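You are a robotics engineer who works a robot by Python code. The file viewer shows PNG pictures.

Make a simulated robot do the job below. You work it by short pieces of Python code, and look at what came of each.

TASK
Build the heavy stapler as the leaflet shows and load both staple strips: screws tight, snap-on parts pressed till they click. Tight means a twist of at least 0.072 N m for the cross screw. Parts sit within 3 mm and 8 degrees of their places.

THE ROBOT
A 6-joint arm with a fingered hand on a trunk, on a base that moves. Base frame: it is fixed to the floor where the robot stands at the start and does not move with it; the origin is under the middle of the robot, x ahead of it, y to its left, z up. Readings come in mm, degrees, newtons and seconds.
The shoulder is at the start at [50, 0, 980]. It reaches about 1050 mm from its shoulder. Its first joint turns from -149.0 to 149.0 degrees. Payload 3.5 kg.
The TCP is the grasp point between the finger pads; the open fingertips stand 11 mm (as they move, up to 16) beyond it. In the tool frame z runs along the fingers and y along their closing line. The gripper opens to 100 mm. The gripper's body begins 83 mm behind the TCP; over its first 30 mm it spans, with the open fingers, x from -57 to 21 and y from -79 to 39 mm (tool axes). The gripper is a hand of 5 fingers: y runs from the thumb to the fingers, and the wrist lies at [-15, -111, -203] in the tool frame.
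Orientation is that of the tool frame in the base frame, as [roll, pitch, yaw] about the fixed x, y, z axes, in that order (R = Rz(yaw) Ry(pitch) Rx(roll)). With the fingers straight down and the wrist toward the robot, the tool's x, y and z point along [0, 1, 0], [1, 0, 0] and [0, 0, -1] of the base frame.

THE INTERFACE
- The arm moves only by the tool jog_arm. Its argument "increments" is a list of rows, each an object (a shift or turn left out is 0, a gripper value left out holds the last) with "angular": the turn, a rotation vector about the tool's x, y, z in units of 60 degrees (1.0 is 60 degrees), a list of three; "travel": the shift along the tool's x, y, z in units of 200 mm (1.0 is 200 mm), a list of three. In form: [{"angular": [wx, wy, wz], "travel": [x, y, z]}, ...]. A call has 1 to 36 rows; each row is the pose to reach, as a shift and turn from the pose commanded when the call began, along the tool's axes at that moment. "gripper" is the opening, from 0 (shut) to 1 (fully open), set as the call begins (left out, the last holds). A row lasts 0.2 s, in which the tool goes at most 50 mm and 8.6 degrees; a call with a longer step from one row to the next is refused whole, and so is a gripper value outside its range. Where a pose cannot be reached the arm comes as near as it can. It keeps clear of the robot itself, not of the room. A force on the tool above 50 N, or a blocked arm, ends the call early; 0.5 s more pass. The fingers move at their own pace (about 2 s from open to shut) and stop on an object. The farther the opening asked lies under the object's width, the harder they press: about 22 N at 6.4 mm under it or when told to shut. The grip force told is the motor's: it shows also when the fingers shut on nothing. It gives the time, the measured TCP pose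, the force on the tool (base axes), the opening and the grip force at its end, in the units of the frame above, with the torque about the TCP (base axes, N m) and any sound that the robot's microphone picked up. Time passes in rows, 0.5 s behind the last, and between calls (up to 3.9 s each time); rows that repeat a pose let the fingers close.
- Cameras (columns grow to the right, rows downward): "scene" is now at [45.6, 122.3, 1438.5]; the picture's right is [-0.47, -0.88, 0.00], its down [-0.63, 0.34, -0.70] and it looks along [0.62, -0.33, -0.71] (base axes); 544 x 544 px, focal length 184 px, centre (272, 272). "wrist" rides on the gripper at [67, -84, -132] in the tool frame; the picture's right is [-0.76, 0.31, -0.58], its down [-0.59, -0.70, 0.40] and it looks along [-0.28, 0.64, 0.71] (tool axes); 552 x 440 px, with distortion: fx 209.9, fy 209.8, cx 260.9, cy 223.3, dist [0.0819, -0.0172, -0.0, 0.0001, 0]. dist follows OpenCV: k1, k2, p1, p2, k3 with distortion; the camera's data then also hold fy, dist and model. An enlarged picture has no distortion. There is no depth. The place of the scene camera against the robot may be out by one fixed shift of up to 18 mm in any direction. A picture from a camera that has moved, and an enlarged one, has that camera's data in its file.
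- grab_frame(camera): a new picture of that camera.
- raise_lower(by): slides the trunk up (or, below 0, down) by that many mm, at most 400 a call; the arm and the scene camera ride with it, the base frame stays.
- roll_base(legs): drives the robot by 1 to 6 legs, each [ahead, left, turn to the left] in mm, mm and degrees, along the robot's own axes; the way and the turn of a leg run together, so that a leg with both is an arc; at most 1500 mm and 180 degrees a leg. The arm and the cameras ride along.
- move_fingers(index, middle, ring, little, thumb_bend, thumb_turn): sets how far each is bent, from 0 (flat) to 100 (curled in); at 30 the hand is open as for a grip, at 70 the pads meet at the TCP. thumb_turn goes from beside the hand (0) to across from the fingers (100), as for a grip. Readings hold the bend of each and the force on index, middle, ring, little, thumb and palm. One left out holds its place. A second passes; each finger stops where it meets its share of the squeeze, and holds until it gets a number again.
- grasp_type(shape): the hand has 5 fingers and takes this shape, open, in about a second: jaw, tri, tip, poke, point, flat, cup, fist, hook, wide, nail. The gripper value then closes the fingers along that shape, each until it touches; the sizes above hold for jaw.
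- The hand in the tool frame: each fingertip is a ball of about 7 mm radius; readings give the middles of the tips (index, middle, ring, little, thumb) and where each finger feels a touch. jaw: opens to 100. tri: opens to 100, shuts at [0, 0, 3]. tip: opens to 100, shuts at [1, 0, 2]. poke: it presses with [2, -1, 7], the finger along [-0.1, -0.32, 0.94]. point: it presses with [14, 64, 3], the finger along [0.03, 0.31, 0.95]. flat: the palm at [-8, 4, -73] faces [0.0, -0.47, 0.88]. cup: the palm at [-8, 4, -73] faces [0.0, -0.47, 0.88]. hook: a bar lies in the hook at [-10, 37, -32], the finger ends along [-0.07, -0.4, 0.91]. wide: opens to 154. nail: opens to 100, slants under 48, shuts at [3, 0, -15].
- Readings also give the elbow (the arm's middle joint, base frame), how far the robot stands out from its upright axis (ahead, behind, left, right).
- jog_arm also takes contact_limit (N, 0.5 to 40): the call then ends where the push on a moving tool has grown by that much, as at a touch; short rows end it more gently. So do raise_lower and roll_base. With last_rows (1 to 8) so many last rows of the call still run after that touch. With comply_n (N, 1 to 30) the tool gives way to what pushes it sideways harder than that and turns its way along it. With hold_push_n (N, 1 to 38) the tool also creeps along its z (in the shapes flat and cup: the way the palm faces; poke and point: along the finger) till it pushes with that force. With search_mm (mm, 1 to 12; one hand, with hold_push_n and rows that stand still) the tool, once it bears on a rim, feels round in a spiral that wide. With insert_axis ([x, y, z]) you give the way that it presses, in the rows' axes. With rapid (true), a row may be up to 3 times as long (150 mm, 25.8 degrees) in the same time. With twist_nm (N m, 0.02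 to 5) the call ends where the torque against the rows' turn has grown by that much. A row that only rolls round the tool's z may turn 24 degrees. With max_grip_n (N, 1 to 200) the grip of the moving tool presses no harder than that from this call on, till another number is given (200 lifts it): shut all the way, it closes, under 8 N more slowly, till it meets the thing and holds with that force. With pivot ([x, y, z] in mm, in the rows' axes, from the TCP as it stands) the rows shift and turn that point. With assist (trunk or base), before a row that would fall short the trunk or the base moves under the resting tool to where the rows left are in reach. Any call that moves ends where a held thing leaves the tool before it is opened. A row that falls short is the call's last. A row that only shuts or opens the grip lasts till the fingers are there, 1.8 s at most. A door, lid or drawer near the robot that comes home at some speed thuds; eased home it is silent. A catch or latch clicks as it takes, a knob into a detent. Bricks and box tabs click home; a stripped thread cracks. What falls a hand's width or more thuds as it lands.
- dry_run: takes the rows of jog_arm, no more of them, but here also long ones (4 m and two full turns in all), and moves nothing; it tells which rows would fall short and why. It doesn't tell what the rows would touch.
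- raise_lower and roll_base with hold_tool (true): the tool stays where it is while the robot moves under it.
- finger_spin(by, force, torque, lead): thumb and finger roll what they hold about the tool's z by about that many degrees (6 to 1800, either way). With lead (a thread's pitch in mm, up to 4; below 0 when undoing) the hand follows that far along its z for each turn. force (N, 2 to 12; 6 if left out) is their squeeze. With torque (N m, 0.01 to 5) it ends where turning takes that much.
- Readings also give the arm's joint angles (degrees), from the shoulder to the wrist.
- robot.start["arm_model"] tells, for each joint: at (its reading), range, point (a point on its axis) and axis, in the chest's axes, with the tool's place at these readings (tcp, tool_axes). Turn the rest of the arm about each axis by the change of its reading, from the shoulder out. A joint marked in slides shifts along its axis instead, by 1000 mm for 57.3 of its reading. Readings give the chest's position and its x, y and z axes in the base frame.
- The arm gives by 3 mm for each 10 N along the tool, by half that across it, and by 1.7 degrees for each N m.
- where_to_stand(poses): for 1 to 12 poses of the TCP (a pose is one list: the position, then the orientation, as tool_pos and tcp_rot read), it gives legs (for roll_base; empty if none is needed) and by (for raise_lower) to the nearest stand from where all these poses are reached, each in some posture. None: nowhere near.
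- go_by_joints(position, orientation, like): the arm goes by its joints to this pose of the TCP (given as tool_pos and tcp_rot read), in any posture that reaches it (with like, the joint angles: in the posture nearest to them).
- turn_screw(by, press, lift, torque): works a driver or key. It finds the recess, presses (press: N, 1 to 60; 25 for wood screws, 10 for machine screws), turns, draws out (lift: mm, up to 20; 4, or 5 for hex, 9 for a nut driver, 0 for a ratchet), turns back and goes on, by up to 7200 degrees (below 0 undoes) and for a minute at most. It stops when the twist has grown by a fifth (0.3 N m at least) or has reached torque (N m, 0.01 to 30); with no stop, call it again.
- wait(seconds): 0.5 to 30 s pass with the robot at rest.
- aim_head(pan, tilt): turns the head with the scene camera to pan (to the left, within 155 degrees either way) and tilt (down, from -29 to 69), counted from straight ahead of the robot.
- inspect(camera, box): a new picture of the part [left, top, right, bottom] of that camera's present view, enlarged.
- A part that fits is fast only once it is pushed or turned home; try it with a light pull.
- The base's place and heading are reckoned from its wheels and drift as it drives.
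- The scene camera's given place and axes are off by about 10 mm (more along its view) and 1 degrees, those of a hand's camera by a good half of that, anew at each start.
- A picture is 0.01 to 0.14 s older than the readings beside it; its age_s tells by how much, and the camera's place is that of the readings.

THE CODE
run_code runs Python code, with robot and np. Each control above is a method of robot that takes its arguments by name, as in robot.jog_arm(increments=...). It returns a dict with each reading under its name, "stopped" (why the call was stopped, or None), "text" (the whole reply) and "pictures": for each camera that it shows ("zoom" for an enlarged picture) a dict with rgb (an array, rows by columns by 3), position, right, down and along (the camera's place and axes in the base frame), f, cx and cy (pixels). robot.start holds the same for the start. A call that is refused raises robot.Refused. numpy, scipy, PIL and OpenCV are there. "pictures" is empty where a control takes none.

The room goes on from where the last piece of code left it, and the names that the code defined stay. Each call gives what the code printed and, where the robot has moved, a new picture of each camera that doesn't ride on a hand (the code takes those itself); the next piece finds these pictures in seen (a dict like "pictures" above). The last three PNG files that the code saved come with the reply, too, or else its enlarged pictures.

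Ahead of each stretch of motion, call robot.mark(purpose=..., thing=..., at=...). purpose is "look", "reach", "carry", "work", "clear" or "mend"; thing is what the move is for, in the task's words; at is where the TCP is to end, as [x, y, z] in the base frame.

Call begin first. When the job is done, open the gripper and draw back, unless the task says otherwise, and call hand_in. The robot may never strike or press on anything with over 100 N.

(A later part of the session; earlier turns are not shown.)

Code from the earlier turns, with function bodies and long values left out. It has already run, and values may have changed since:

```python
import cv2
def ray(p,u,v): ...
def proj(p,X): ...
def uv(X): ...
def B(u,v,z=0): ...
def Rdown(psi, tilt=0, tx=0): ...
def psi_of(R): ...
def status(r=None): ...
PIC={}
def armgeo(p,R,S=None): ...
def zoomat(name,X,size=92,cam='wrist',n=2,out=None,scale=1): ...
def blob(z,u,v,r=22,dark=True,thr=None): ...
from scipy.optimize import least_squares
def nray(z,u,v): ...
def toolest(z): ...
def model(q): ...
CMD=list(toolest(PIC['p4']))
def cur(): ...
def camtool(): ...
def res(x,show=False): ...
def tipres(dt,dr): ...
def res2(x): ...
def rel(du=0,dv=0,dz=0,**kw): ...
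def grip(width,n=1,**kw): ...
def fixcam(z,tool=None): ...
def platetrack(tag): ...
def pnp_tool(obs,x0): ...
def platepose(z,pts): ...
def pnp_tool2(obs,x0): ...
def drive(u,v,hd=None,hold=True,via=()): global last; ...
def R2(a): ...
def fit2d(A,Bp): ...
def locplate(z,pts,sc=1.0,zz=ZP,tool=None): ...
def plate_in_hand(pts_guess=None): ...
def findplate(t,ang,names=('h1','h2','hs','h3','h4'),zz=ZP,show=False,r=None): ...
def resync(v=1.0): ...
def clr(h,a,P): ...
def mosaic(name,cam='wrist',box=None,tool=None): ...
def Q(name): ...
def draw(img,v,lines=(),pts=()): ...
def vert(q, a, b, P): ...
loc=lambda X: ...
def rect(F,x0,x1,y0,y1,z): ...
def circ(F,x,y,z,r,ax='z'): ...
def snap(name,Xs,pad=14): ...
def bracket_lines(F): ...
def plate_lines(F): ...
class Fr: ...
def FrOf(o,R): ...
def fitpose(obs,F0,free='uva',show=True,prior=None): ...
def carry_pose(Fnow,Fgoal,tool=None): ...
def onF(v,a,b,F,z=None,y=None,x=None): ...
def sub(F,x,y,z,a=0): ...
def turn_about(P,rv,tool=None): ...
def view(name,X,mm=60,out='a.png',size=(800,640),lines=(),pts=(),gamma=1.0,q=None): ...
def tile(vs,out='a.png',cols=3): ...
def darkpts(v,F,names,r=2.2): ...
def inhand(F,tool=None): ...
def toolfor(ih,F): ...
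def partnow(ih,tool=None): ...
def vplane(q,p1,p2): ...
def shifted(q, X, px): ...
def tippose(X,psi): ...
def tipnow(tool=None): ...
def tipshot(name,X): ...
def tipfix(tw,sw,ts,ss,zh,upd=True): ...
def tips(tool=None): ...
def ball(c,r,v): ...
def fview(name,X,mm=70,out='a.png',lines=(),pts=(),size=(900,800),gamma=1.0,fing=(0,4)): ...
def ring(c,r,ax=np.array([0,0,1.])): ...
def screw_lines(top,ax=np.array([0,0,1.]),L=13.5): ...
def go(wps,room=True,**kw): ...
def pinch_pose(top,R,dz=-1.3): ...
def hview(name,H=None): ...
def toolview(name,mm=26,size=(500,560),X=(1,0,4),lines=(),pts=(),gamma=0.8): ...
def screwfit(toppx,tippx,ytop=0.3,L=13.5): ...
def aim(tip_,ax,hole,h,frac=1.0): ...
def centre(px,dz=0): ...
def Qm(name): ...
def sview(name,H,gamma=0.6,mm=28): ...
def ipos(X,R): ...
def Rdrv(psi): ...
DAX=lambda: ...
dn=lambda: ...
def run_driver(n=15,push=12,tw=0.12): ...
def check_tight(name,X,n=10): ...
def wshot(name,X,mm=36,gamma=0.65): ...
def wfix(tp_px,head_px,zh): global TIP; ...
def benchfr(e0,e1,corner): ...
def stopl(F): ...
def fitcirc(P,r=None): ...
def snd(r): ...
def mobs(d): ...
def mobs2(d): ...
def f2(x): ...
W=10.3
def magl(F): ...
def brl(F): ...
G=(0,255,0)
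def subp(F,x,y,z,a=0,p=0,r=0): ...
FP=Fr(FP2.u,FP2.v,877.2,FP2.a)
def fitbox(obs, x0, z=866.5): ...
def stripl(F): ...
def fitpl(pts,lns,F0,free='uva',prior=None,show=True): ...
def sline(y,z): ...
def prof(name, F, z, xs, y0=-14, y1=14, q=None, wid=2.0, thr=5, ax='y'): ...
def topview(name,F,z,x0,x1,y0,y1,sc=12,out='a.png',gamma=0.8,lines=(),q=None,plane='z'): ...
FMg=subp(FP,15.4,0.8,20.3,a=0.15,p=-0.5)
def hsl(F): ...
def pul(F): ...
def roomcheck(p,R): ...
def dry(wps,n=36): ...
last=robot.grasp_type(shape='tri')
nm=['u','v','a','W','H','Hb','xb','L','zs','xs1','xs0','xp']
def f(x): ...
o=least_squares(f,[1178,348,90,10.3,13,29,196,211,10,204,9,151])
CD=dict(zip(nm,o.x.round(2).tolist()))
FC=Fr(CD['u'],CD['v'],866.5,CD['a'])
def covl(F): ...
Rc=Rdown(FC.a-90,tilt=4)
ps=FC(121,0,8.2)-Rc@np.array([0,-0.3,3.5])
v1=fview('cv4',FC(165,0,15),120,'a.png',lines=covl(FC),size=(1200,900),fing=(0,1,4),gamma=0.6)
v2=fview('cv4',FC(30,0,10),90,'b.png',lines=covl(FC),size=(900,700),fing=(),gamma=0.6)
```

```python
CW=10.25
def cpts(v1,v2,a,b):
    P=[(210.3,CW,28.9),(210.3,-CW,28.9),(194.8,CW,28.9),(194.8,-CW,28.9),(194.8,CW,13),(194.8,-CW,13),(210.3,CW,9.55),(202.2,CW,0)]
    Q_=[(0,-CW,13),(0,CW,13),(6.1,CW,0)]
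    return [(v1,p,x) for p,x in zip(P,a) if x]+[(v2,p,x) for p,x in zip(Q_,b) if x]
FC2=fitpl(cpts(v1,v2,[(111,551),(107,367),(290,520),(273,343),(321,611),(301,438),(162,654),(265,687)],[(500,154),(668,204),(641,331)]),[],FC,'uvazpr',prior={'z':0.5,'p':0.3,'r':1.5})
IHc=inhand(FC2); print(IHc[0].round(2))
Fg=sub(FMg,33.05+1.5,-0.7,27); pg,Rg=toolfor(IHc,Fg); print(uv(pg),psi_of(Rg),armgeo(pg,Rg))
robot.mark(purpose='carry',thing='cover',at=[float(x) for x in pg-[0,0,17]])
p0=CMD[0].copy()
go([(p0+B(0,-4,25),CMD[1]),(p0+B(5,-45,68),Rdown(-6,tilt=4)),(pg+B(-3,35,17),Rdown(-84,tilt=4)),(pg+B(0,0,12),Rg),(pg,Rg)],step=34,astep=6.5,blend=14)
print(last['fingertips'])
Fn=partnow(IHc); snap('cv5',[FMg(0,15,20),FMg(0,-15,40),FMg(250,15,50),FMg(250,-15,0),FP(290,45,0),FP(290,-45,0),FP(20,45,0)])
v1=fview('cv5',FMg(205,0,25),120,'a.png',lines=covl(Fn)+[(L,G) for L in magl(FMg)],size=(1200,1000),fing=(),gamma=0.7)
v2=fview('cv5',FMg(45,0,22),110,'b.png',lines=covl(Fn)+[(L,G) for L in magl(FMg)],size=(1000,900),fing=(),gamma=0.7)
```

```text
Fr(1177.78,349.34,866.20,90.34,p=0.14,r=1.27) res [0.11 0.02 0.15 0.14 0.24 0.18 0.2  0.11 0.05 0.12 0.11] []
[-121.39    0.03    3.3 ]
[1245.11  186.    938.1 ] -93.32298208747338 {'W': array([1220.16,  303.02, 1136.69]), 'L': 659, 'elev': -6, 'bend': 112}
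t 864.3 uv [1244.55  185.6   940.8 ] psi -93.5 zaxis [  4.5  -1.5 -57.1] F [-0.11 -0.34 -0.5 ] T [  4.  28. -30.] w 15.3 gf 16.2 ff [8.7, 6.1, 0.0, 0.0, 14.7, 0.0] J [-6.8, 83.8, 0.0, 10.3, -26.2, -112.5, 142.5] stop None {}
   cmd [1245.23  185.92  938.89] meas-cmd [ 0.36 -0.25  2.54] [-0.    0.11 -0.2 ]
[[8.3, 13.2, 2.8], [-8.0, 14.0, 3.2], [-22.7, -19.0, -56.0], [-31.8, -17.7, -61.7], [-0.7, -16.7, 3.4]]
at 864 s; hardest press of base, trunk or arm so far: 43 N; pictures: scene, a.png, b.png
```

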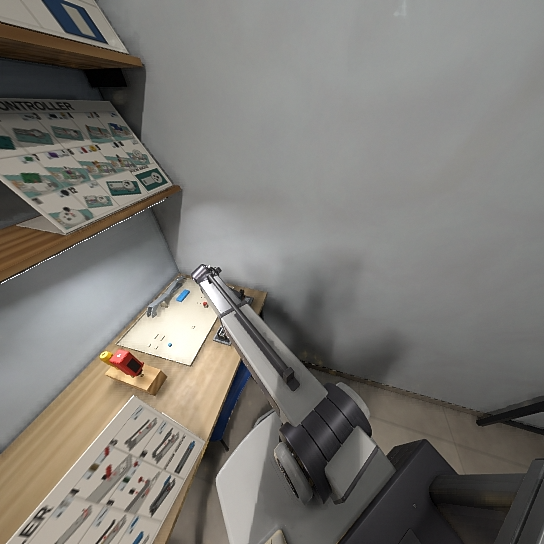

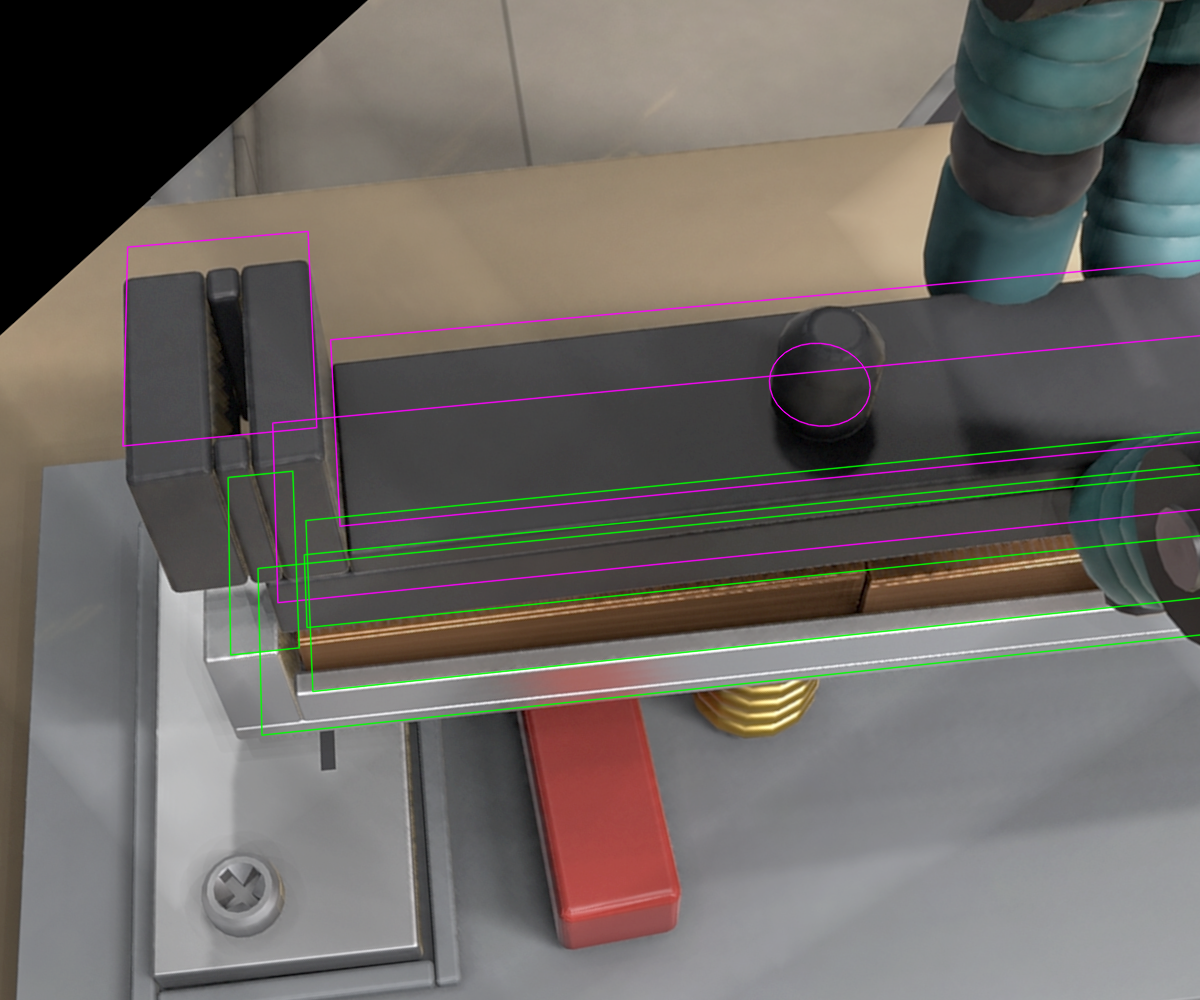

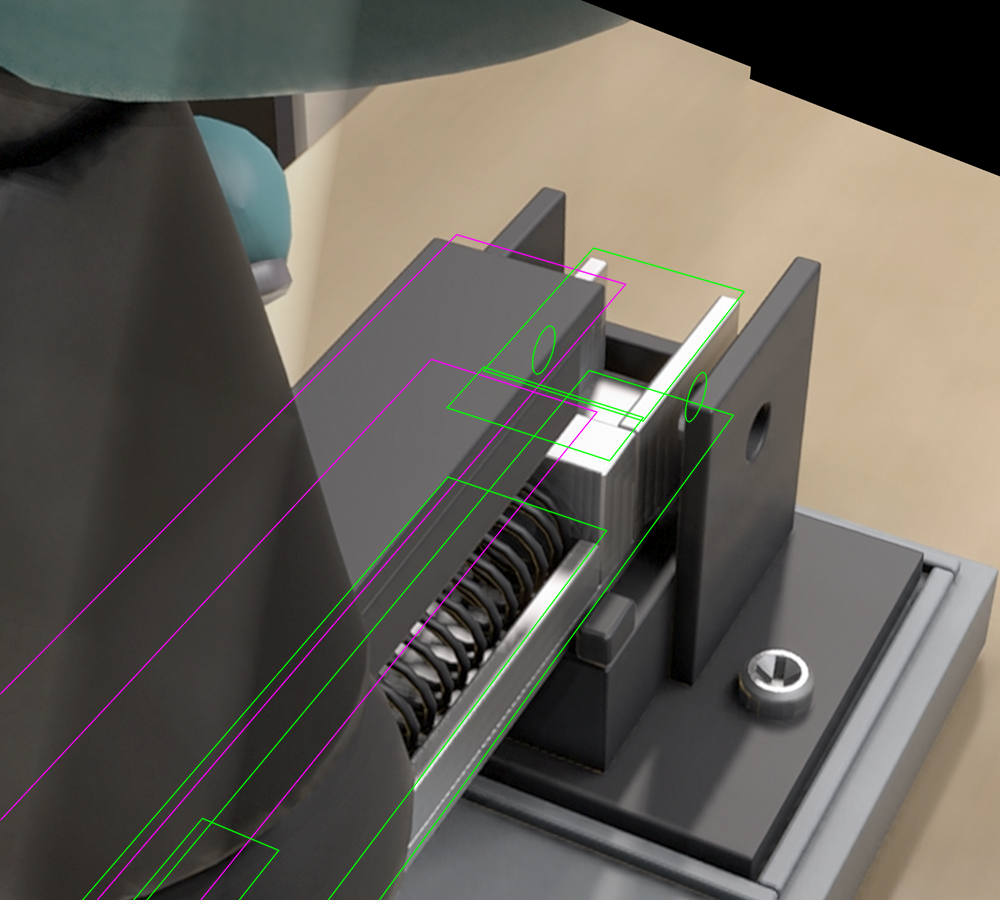

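```python
FC2=fitpl(cpts(v1,v2,[(128,481),(124,282),(323,460),(308,261),(346,552),(334,365),(175,592),(279,633)],[(437,238),(605,287),(574,409)]),[],Fn,'uvazpr',prior={'z':0.7,'p':1,'r':2})
FPx=fitpl([(v1,(261.8,21,8.4),(239,886)),(v2,(40.8,27.9,7.5),(777,671)),(v2,(11.9,18.6,46.3),(821,262)),(v2,(45.6,18.6,46.3),(711,408)),(v2,(11.9,-15.7,46.3),(566,192)),(v1,(288.4,-43.3,0),(44,466)),(v2,(0,43.3,0),(994,567)),(v2,(45.6,18.6,3.9),(693,685))],[],FP,'uvazpr',prior={'z':2,'p':0.3,'r':0.5})
mp=[(v1,(242.7,W,19.7),(205,661)),(v1,(236,W,19.7),(275,655)),(v1,(236,W,9.5),(297,694)),(v1,(242.7,W,0),(240,739)),(v2,(0,W,19.2),(741,298)),(v2,(0,-W,19.2),(594,256)),(v2,(29.5,W,19.7),(638,432)),(v2,(38.4,W,19.7),(604,473)),(v2,(38.4,W,9.5),(599,545))]
FMx=fitpl(mp,[(v1,(0,W,9.5),(200,W,9.5),(1100,609))],subp(FPx,15.4,0.4,20.5,a=0.15,p=-0.4),'uvazp',prior={'z':0.3,'p':0.15})
print('mag in plate',[FPx.inv(FMx(x,0,0)).round(2) for x in (0,184,242.7)])
print('cover in mag',[FMx.inv(FC2(x,0,0)).round(2) for x in (6.1,121,202.2)], 'roll',FC2.r)
print('nose inner',onF(v1,297,694,FMx,z=9.5),'skirt end',onF(v1,279,633,FMx,z=FMx.inv(FC2(202.2,CW,0))[2]))
```

```text
Fr(1124.68,190.09,924.72,-1.27,p=-0.52,r=-0.43) res [0.11 0.28 0.05 0.12 0.23 0.42 0.22 0.42 0.25 0.21 0.45] []
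Fr(1076.09,196.04,875.38,-2.51,p=-0.50,r=0.19) res [0.36 0.33 0.26 0.68 0.31 0.49 1.3  0.66] []
Fr(1092.53,195.39,897.35,-2.70,p=-0.61,r=0.19) res [0.39 0.38 0.59 0.16 0.51 0.68 0.32 0.1  0.41] [-0.27]
mag in plate [array([16.65,  0.15, 21.82]), array([200.64,  -0.48,  22.17]), array([259.34,  -0.67,  22.28])]
cover in mag [array([38.74, -3.54, 27.03]), array([153.61,  -0.66,  26.84]), array([234.78,   1.37,  26.7 ])] roll -0.4285809884108873
nose inner [235.45  10.16   9.5 ] skirt end [234.86  11.86  26.6 ]
at 864 s; hardest press of base, trunk or arm so far: 43 N; pictures: none, as the robot has not moved
```

```python
IHc=inhand(FC2)
g1=carry_pose(FC2,sub(FMx,32.8,0,21.8))
go([g1],step=3,upd=False)
Fn=partnow(IHc); snap('cv6',[FMg(0,15,20),FMg(0,-15,40),FMg(250,15,50),FMg(250,-15,0),FP(290,45,0),FP(290,-45,0),FP(20,45,0)])
v1=fview('cv6',FMx(222,5,22),70,'a.png',lines=covl(Fn)+[(L,G) for L in magl(FMx)],size=(1100,1000),fing=(),gamma=0.7)
v2=fview('cv6',FMx(40,3,20),60,'b.png',lines=covl(Fn)+[(L,G) for L in magl(FMx)],size=(900,900),fing=(),gamma=0.7)
```

```text
t 865.2 uv [1244.82  186.06  933.9 ] psi -94.7 zaxis [  4.7  -1.1 -57.1] F [-0.43 -0.59 -0.6 ] T [  8.   6. -10.] w 15.3 gf 16.2 ff [8.7, 6.1, 0.0, 0.1, 14.9, 0.1] J [-6.7, 83.3, 0.0, 10.4, -25.4, -112.2, 144.1] stop None {}
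   cmd [1245.44  186.46  933.84] meas-cmd [-0.65 -0.37 -0.2 ] [-0.11 -0.06  0.04]
at 865 s; hardest press of base, trunk or arm so far: 43 N; pictures: scene, a.png, b.png
```

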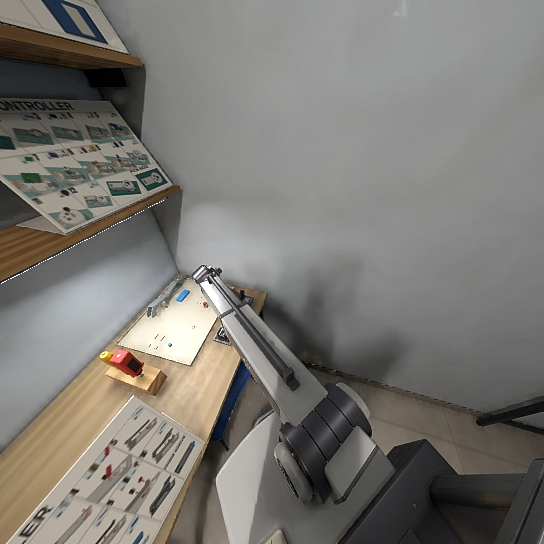

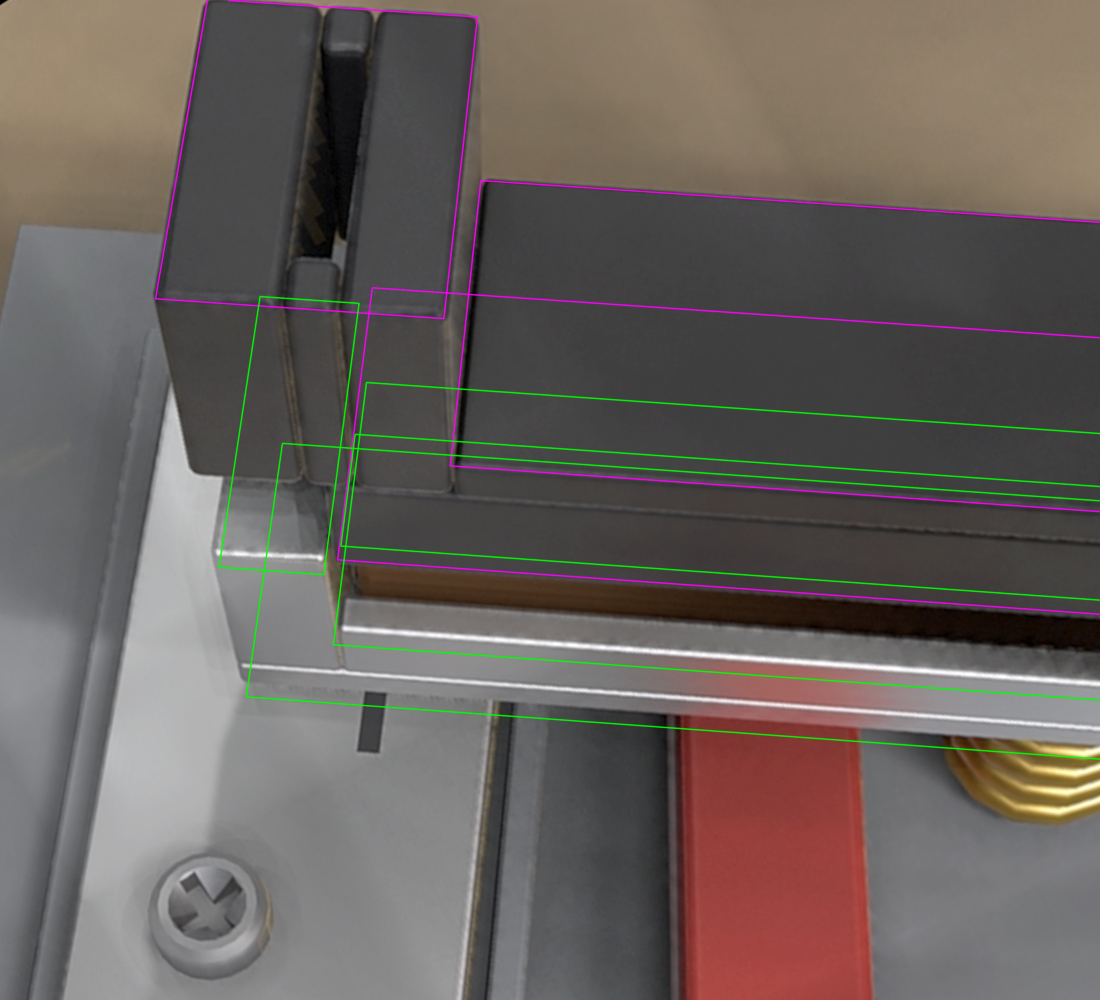

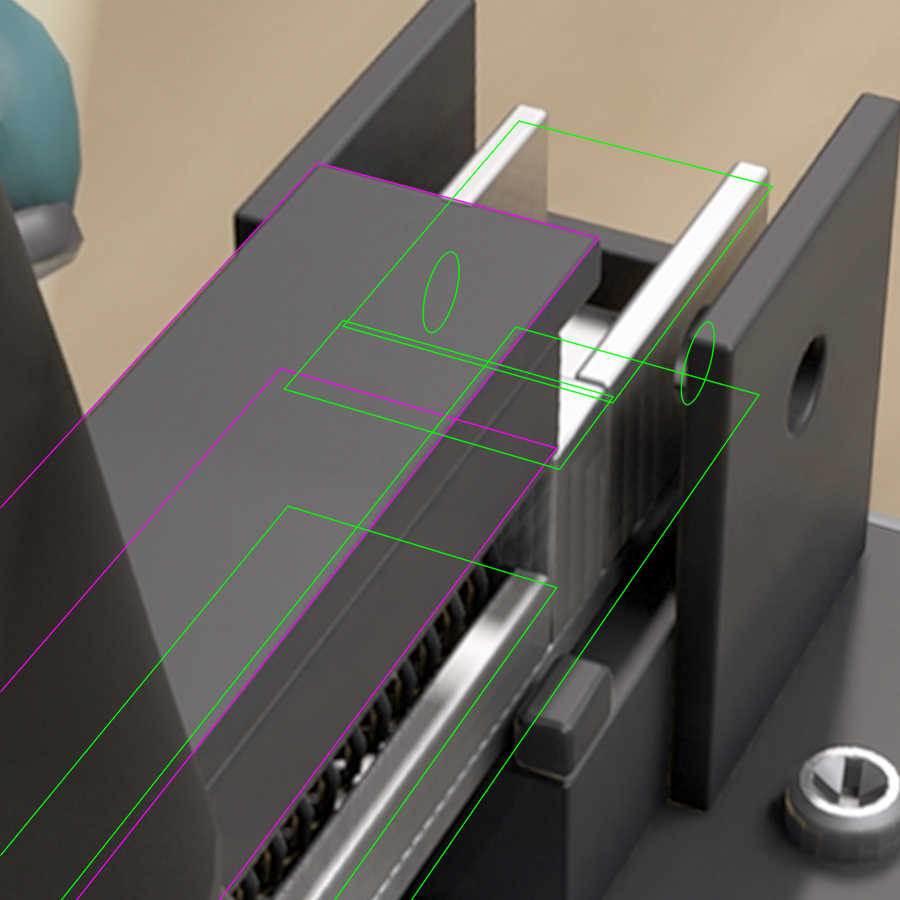

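```python
def shiftfit(nA,nB,Xs,half=5.0,show=True):
    # displacement of the world in picture nB against picture nA, from patches round world points Xs (as located in nA's frame)
    rows=[];rhs=[]
    for X in Xs:
        a=view(nA,X,half*2,None,size=(160,160)); b=view(nB,X,half*2*1.6,None,size=(256,256))
        r=cv2.matchTemplate(cv2.GaussianBlur(b['rgb'],(0,0),1.2),cv2.GaussianBlur(a['rgb'],(0,0),1.2),cv2.TM_CCOEFF_NORMED); _,mx,_,(i,j)=cv2.minMaxLoc(r)
        o,d=ray(b,i+80,j+80); M=np.eye(3)-np.outer(d,d); rows.append(M); rhs.append(M@(o-X))
        if show: print('   match',round(mx,2),i-48,j-48)
    A=np.vstack(rows); b=np.concatenate(rhs); D=np.linalg.lstsq(A,b,rcond=None)[0]
    if show: print('shift',uv(D),'res',np.linalg.norm((A@D-b).reshape(-1,3),axis=1).round(2))
    return D
D=shiftfit('cv5','cv6',[FPx(261.8,21,8.4),FPx(40.8,27.9,7.5),FPx(11.9,17,46.3),FPx(288.4,-43.3,0),FPx(216,29.5,11.5),FPx(29.3,18.6,32.6)])
FMy=FrOf(FMx(0,0,0)+D,FMx.R); print([FMy.inv(Fn(x,0,0)).round(2) for x in (6.1,121,202.2)])
```

```text
match 0.99 5 -15
   match 1.0 -2 -16
   match 1.0 -3 -18
   match 0.96 8 -13
   match 0.99 -5 -12
   match 0.99 -3 -18
shift [-0.14 -0.34  1.22] res [0.26 0.17 0.1  0.28 0.33 0.1 ]
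[array([39.01,  0.34, 20.58]), array([153.91,   0.34,  20.58]), array([235.11,   0.34,  20.58])]
at 865 s; hardest press of base, trunk or arm so far: 43 N; pictures: none, as the robot has not moved
```

```python
go([(CMD[0]+FMx.R@[-0.1,-0.35,-12.0],CMD[1])],step=2.2,contact_limit=3.0,upd=False); print(last['fingertips'],last.get('heard'))
Fn=partnow(IHc); snap('cv7',[FMg(0,15,20),FMg(0,-15,40),FMg(250,15,50),FMg(250,-15,0),FP(290,45,0),FP(290,-45,0),FP(20,45,0)])
D=shiftfit('cv5','cv7',[FPx(261.8,21,8.4),FPx(40.8,27.9,7.5),FPx(11.9,17,46.3),FPx(288.4,-43.3,0),FPx(216,29.5,11.5),FPx(29.3,18.6,32.6)])
FMy=FrOf(FMx(0,0,0)+D,FMx.R); print([FMy.inv(Fn(x,0,0)).round(2) for x in (6.1,121,202.2)])
v1=fview('cv7',FMx(212,5,18),90,'a.png',lines=covl(Fn),size=(1100,1000),fing=(),gamma=0.7)
v2=fview('cv7',FMx(40,3,16),60,'b.png',lines=covl(Fn),size=(900,900),fing=(),gamma=0.7)
```

```text
t 866.6 uv [1246.07  186.4   928.4 ] psi -94.7 zaxis [  4.7  -1.1 -57.1] F [ 0.19 -0.74  0.8 ] T [25. 32.  0.] w 15.0 gf 16.2 ff [8.2, 7.1, 0.0, 0.1, 14.9, 0.0] J [-6.7, 82.9, 0.0, 10.4, -25.3, -111.8, 144.3] stop stopped in row 5: the force on the tool changed by as much as was asked; the commanded pose now lies on the row's line, as far along as the tool got {}
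   cmd [1245.3   186.88  928.  ] meas-cmd [0. 0. 0.] [0. 0. 0.]
[[8.9, 12.1, 3.0], [-9.0, 13.0, 2.9], [-22.7, -19.0, -56.0], [-31.9, -16.9, -63.1], [-0.5, -18.0, 3.2]] None
   match 0.98 3 -12
   match 0.99 -5 -8
   match 1.0 -5 -10
   match 0.96 6 -12
   match 0.99 -5 -9
   match 0.98 -5 -10
shift [-0.01 -0.41  0.68] res [0.14 0.12 0.09 0.22 0.19 0.08]
[array([38.67,  0.62, 15.16]), array([153.57,   0.76,  15.28]), array([234.77,   0.85,  15.37])]
at 867 s; hardest press of base, trunk or arm so far: 43 N; pictures: scene, a.png, b.png
```

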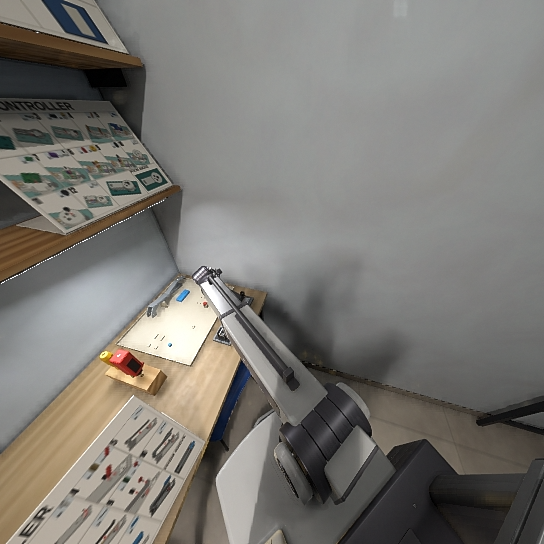

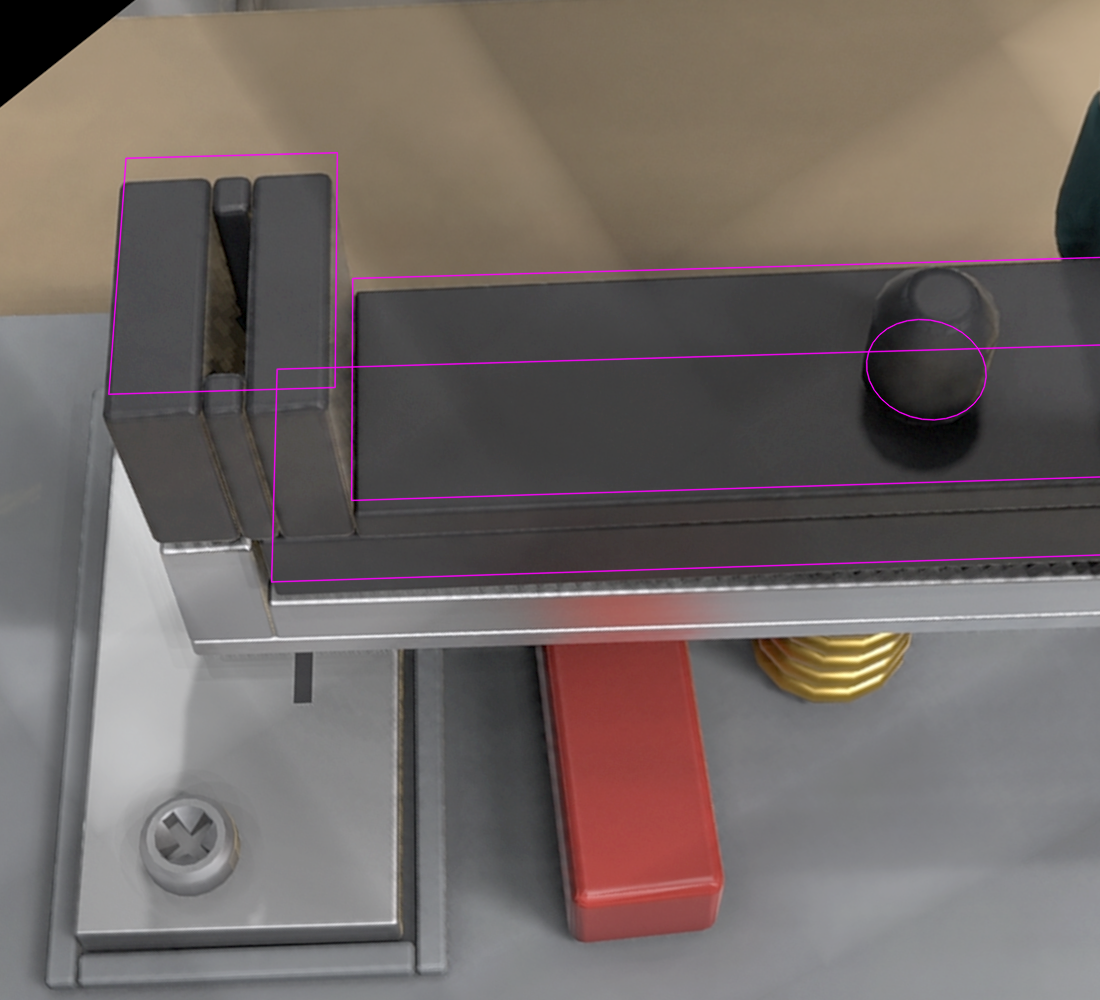

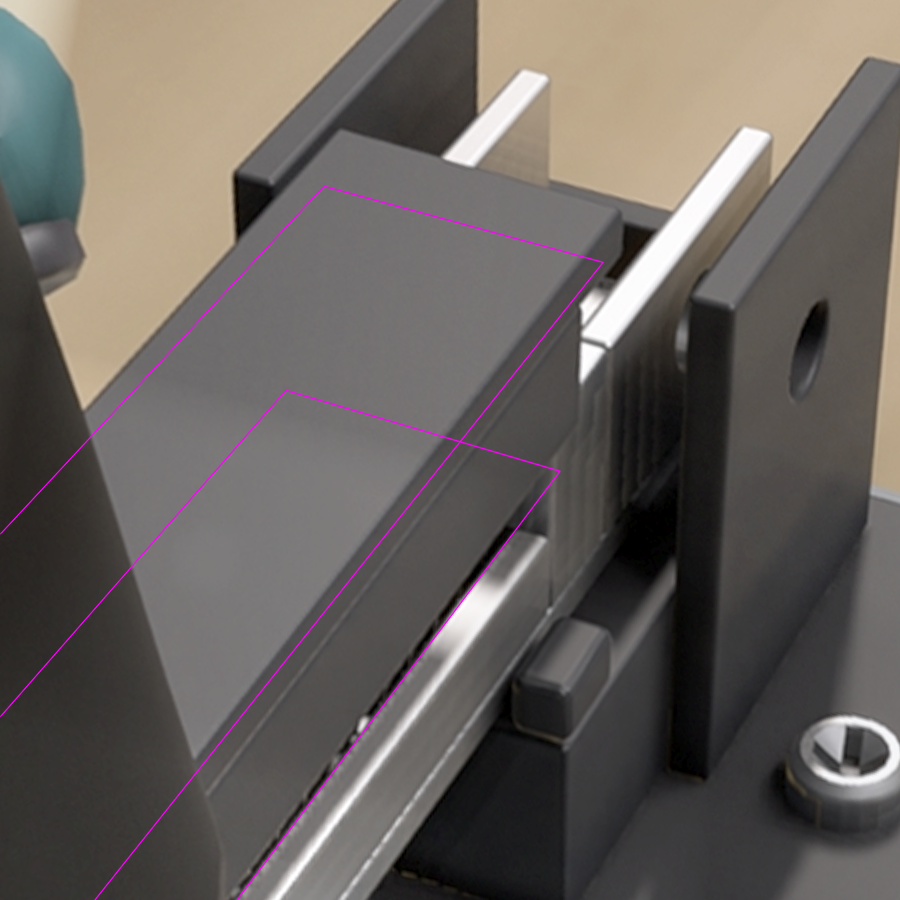

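```python
w1=view('cv7',FMy(236,10,16),24,'a.png',size=(1000,800),gamma=0.6)
w2=view('cv7',FMy(37,10,18),26,'b.png',size=(1000,900),gamma=0.6)
print('wall at block',onF(v2,549,539,FMy,z=9.5),'block rear top',onF(v2,610,349,FMy,z=19.7),'skirt corner',onF(v2,578,425,FMy,z=19.7),onF(v2,578,425,FMy,z=18.7))
FC3=fitpl(cpts(v1,v2,[(103,418),(121,183),(329,410),(331,174),(355,513),(355,293),(160,542),(275,595)],[(342,128),(622,212),(578,425)]),[],Fn,'uvazpr',prior={'z':1,'p':3,'r':2})
print([FMy.inv(FC3(x,CW,0)).round(2) for x in (6.1,121,202.2)])
```

```text
wall at block [39.07 10.36  9.5 ] block rear top [30.39 10.7  19.7 ] skirt corner [39.08 12.26 19.7 ] [37.86 11.73 18.7 ]
Fr(1124.69,195.15,918.17,-3.00,p=1.27,r=-1.11) res [0.19 0.22 0.1  0.12 0.32 0.11 0.27 0.32 0.23 0.09 0.14] []
[array([38.47, 11.98, 19.37]), array([153.31,  11.37,  15.62]), array([234.46,  10.93,  12.97])]
at 867 s; hardest press of base, trunk or arm so far: 43 N; pictures: a.png, b.png
```

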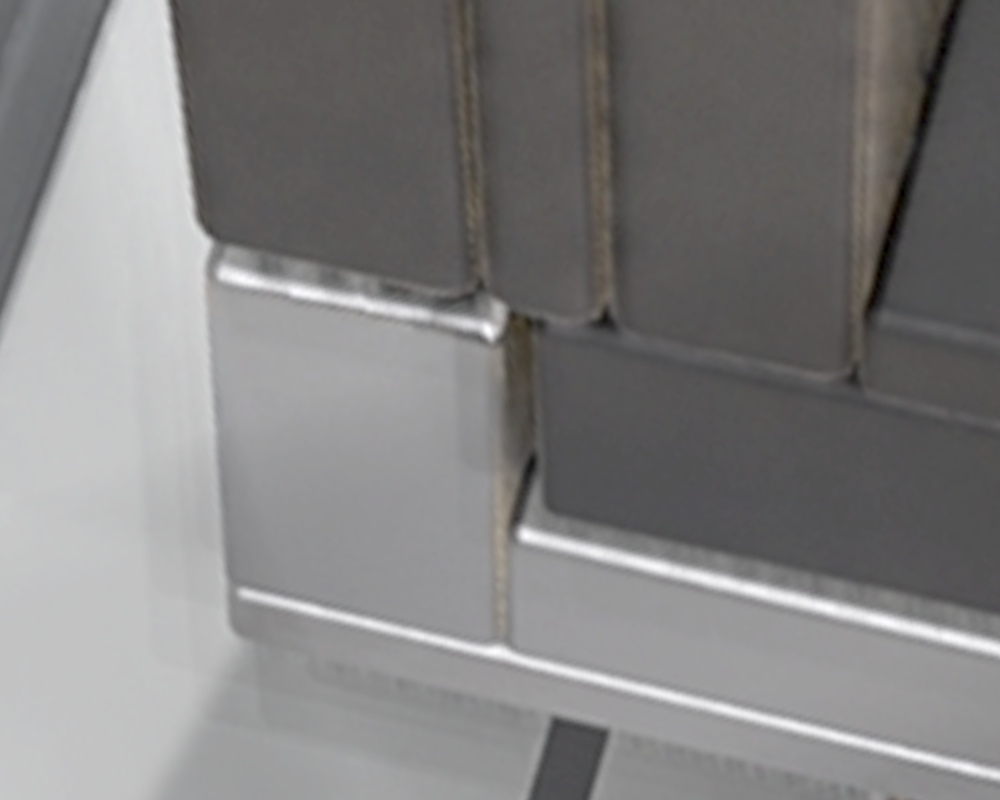

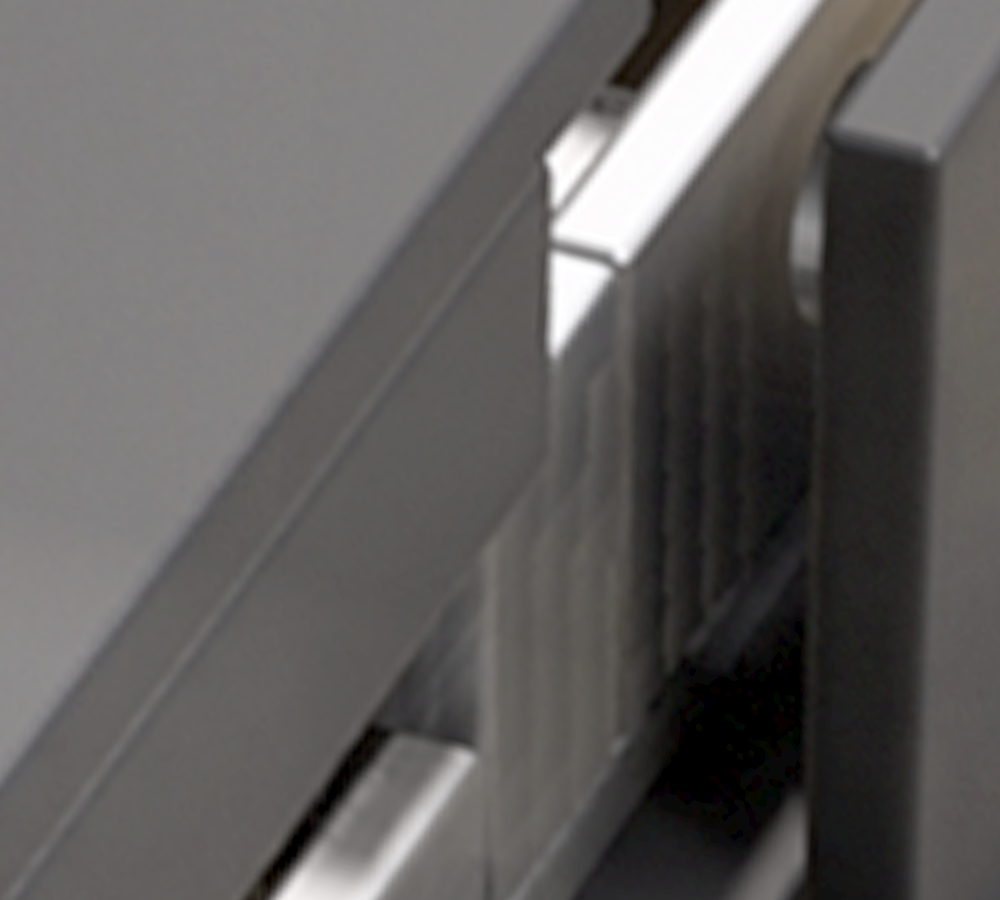

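```python
IHc=inhand(FC3)
Fa=FrOf(FC3(0,0,0)+FMy.R@[0.85,-1.7,0.4],FC3.R); Fa=Fr(Fa.u,Fa.v,Fa.z,FC3.a+0.3,FC3.p,FC3.r)
Fb=subp(FMy,33.25,0,12.5,p=0.3); Fc=subp(FMy,33.25,0,8.0,p=0)
ga,gb,gc=[carry_pose(FC3,F_) for F_ in (Fa,Fb,Fc)]; print([FMy.R.T@(g[0]-CMD[0]) for g in (ga,gb,gc)])
go([ga,gb,gc],step=1.5,astep=0.6,blend=0,contact_limit=3.5,upd=False); print(last['fingertips'],last.get('heard'))
Fn=partnow(IHc); snap('cv8',[FMg(0,15,20),FMg(0,-15,40),FMg(250,15,50),FMg(250,-15,0),FP(290,45,0),FP(290,-45,0),FP(20,45,0)])
D=shiftfit('cv5','cv8',[FPx(261.8,21,8.4),FPx(40.8,27.9,7.5),FPx(11.9,17,46.3),FPx(288.4,-43.3,0),FPx(216,29.5,11.5),FPx(29.3,18.6,32.6)])
FMy=FrOf(FMx(0,0,0)+D,FMx.R); print([FMy.inv(Fn(x,0,0)).round(2) for x in (6.1,121,202.2)])
v1=fview('cv8',FMx(212,5,18),90,'a.png',lines=covl(Fn),size=(1100,1000),fing=(),gamma=0.7)
v2=fview('cv8',FMx(40,3,16),60,'b.png',lines=covl(Fn),size=(900,900),fing=(),gamma=0.7)
```

```text
[array([ 0.86, -1.07,  0.4 ]), array([ 0.66, -1.4 , -4.04]), array([ 0.59, -1.4 , -7.91])]
t 868.2 uv [1246.69  183.33  928.3 ] psi -94.3 zaxis [  5.5  -0.5 -57. ] F [0.09 0.7  0.7 ] T [-32. -25.  20.] w 15.1 gf 16.0 ff [8.0, 7.2, 0.0, 0.0, 15.2, 0.0] J [-6.7, 82.9, 0.0, 10.2, -25.6, -110.7, 144.2] stop stopped in row 5: the force on the tool changed by as much as was asked; the commanded pose now lies on the row's line, as far along as the tool got {}
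   cmd [1246.59  184.71  928.88] meas-cmd [0. 0. 0.] [0. 0. 0.]
[[8.9, 12.1, 3.0], [-9.0, 13.0, 2.9], [-22.7, -19.0, -56.0], [-31.9, -16.9, -63.1], [-0.5, -18.0, 3.2]] None
   match 0.95 8 -31
   match 1.0 -17 -23
   match 1.0 -16 -27
   match 0.95 8 -31
   match 0.98 -12 -26
   match 0.99 -17 -26
shift [ 0.1  -1.17  1.87] res [0.25 0.11 0.16 0.18 0.28 0.09]
[array([39.75, -0.48, 17.99]), array([154.63,  -0.1 ,  15.55]), array([235.81,   0.17,  13.84])]
at 868 s; hardest press of base, trunk or arm so far: 43 N; pictures: scene, a.png, b.png
```

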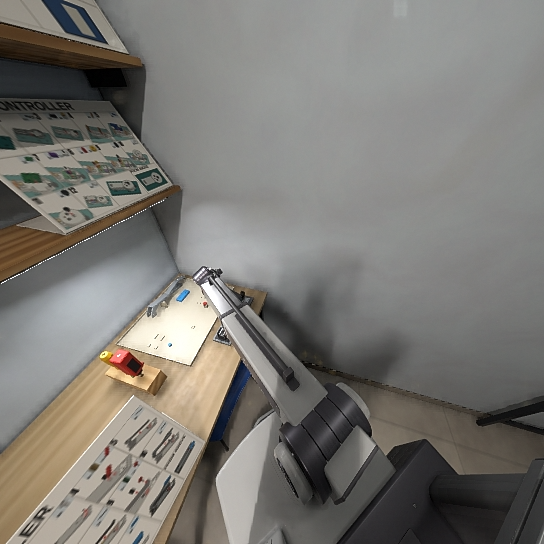

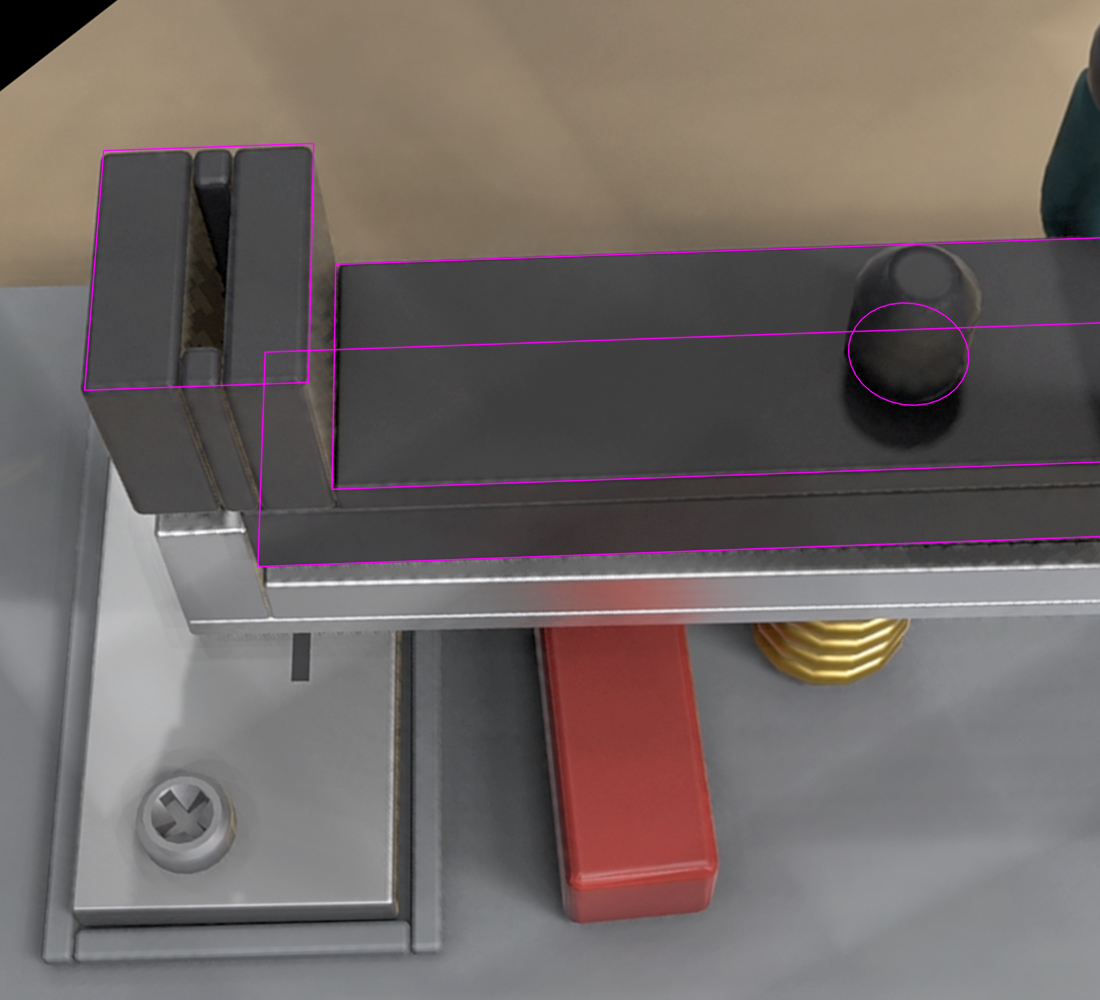

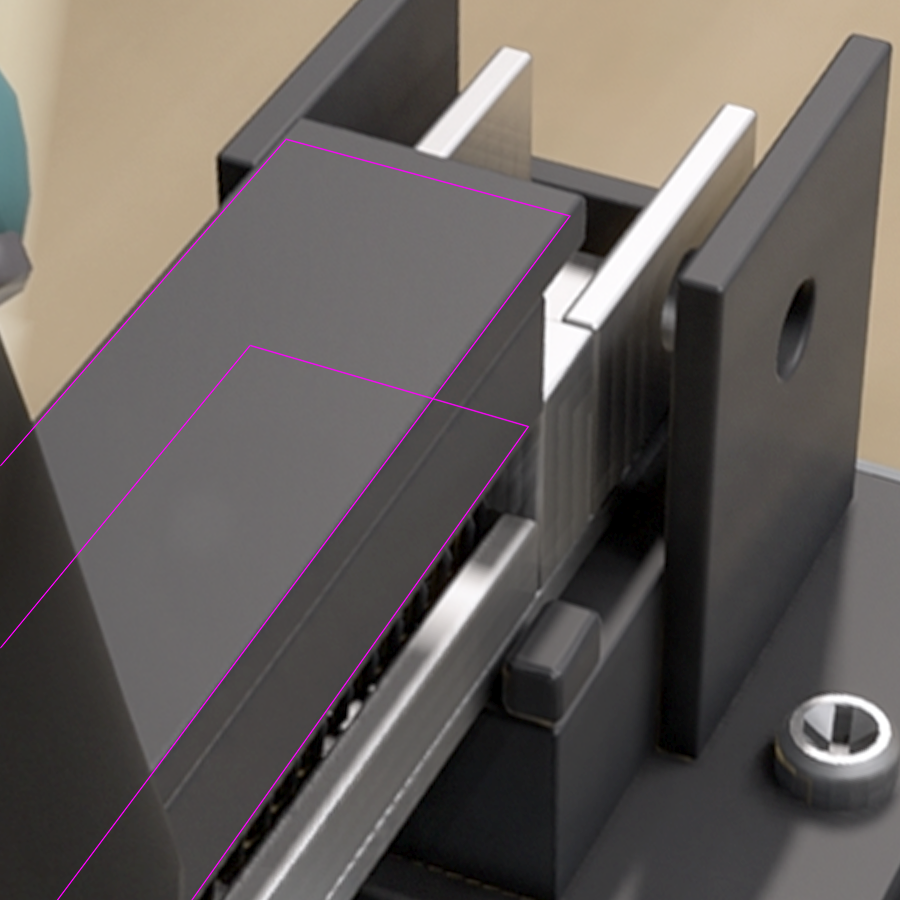

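```python
import inspect
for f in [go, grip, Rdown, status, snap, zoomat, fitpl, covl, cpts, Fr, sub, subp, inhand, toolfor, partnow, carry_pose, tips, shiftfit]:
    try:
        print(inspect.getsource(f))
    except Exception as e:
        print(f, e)
status()
```

```text
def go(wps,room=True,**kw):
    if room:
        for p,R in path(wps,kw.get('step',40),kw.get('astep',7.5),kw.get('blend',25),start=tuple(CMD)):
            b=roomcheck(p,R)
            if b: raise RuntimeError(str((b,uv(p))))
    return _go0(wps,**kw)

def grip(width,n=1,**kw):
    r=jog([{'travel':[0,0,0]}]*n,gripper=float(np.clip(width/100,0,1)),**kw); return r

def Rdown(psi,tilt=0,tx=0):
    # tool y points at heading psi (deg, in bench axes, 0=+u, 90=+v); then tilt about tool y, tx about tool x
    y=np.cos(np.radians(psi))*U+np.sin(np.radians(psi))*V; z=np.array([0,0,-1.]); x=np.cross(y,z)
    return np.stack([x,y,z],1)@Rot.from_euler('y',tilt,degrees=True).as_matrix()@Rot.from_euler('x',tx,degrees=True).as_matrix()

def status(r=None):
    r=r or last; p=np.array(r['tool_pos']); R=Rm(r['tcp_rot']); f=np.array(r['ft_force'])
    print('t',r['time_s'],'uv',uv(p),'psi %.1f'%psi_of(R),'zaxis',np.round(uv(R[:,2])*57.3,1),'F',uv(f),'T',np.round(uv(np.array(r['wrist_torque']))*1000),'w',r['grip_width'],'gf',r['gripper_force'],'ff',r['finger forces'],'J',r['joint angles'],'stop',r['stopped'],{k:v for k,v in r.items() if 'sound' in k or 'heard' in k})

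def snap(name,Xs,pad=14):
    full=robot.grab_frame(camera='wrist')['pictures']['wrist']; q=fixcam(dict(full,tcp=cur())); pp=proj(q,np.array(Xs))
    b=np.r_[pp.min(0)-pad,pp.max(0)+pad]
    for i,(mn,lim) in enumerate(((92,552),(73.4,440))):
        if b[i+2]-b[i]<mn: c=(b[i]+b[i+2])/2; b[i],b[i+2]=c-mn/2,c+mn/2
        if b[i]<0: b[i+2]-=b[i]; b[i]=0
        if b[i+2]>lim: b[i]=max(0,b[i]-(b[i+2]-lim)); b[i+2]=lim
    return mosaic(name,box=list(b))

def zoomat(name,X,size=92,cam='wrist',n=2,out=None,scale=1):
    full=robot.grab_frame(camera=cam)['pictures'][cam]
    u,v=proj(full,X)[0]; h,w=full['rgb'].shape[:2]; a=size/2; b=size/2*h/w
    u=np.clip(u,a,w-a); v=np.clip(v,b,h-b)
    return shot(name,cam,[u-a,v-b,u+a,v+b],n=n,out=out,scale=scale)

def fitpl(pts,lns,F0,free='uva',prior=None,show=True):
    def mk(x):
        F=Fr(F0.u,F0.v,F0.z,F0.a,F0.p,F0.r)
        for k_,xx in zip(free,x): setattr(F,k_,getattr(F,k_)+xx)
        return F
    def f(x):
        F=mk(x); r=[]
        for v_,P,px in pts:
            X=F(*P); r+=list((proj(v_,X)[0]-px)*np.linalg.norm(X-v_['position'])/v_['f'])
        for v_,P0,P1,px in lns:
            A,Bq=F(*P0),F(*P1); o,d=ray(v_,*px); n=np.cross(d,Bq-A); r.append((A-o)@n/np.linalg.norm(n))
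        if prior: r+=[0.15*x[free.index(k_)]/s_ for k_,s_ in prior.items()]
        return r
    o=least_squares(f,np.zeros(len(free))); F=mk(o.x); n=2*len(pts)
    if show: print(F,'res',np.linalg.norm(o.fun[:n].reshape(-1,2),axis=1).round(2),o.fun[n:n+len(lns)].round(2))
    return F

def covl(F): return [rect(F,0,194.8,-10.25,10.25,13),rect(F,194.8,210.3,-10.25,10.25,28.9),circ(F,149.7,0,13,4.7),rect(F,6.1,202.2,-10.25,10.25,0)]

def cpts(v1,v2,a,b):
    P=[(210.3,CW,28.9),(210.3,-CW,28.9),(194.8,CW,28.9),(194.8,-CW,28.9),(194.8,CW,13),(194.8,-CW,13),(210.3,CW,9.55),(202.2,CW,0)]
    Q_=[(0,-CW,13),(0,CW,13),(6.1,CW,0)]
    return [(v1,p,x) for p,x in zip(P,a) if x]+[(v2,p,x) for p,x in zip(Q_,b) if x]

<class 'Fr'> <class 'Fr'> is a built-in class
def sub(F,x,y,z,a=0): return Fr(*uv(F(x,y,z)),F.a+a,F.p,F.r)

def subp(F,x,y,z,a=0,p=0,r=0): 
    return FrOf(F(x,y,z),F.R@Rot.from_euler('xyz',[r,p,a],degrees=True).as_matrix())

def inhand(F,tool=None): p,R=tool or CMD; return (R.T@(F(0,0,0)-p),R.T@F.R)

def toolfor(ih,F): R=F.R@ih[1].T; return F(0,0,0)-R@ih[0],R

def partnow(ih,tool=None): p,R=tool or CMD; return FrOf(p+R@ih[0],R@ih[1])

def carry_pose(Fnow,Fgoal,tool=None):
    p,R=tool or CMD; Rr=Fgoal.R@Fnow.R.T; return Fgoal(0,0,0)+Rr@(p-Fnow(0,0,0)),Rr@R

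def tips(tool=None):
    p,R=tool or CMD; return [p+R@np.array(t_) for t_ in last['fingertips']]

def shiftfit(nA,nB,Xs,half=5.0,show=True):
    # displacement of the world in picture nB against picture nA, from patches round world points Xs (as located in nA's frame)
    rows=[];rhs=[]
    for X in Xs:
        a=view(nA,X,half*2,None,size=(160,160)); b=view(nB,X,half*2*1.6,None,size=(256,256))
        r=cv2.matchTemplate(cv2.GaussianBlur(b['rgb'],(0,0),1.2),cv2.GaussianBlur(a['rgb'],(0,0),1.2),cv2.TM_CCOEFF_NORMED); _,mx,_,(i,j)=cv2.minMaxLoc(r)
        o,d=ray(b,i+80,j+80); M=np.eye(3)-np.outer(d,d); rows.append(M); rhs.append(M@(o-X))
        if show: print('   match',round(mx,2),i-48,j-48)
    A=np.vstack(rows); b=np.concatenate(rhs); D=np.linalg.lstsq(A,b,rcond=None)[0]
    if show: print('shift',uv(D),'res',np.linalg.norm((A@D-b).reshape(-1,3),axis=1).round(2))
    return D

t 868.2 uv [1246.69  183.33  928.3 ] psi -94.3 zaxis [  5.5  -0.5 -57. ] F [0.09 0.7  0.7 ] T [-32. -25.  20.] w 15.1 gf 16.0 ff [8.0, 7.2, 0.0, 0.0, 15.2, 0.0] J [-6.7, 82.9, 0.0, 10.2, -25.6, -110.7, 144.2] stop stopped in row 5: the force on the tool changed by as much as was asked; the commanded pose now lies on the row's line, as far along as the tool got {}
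at 868 s; hardest press of base, trunk or arm so far: 43 N; pictures: none, as the robot has not moved
```

```python
print(FMy, FMx, FPx, partnow(IHc))
Fc=partnow(IHc)
snap('cv9',[FMy(0,0,0),FMy(250,0,0),FMy(0,0,40),FMy(250,0,45),FMy(120,30,0),FMy(120,-30,0)])
print(PIC['cv9'].keys() if isinstance(PIC['cv9'],dict) else type(PIC['cv9']))
```

```text
Fr(1092.64,194.23,899.22,-2.70,p=-0.61,r=0.19) Fr(1092.53,195.39,897.35,-2.70,p=-0.61,r=0.19) Fr(1076.09,196.04,875.38,-2.51,p=-0.50,r=0.19) Fr(1126.04,192.09,917.68,-2.51,p=0.61,r=-0.43)
dict_keys(['position', 'right', 'down', 'along', 'f', 'cx', 'cy', 'rgb', 'cam', 'tcp', 'base', 'tool'])
at 868 s; hardest press of base, trunk or arm so far: 43 N; pictures: 2874_zoom.png, 2875_zoom.png, 2876_zoom.png
```

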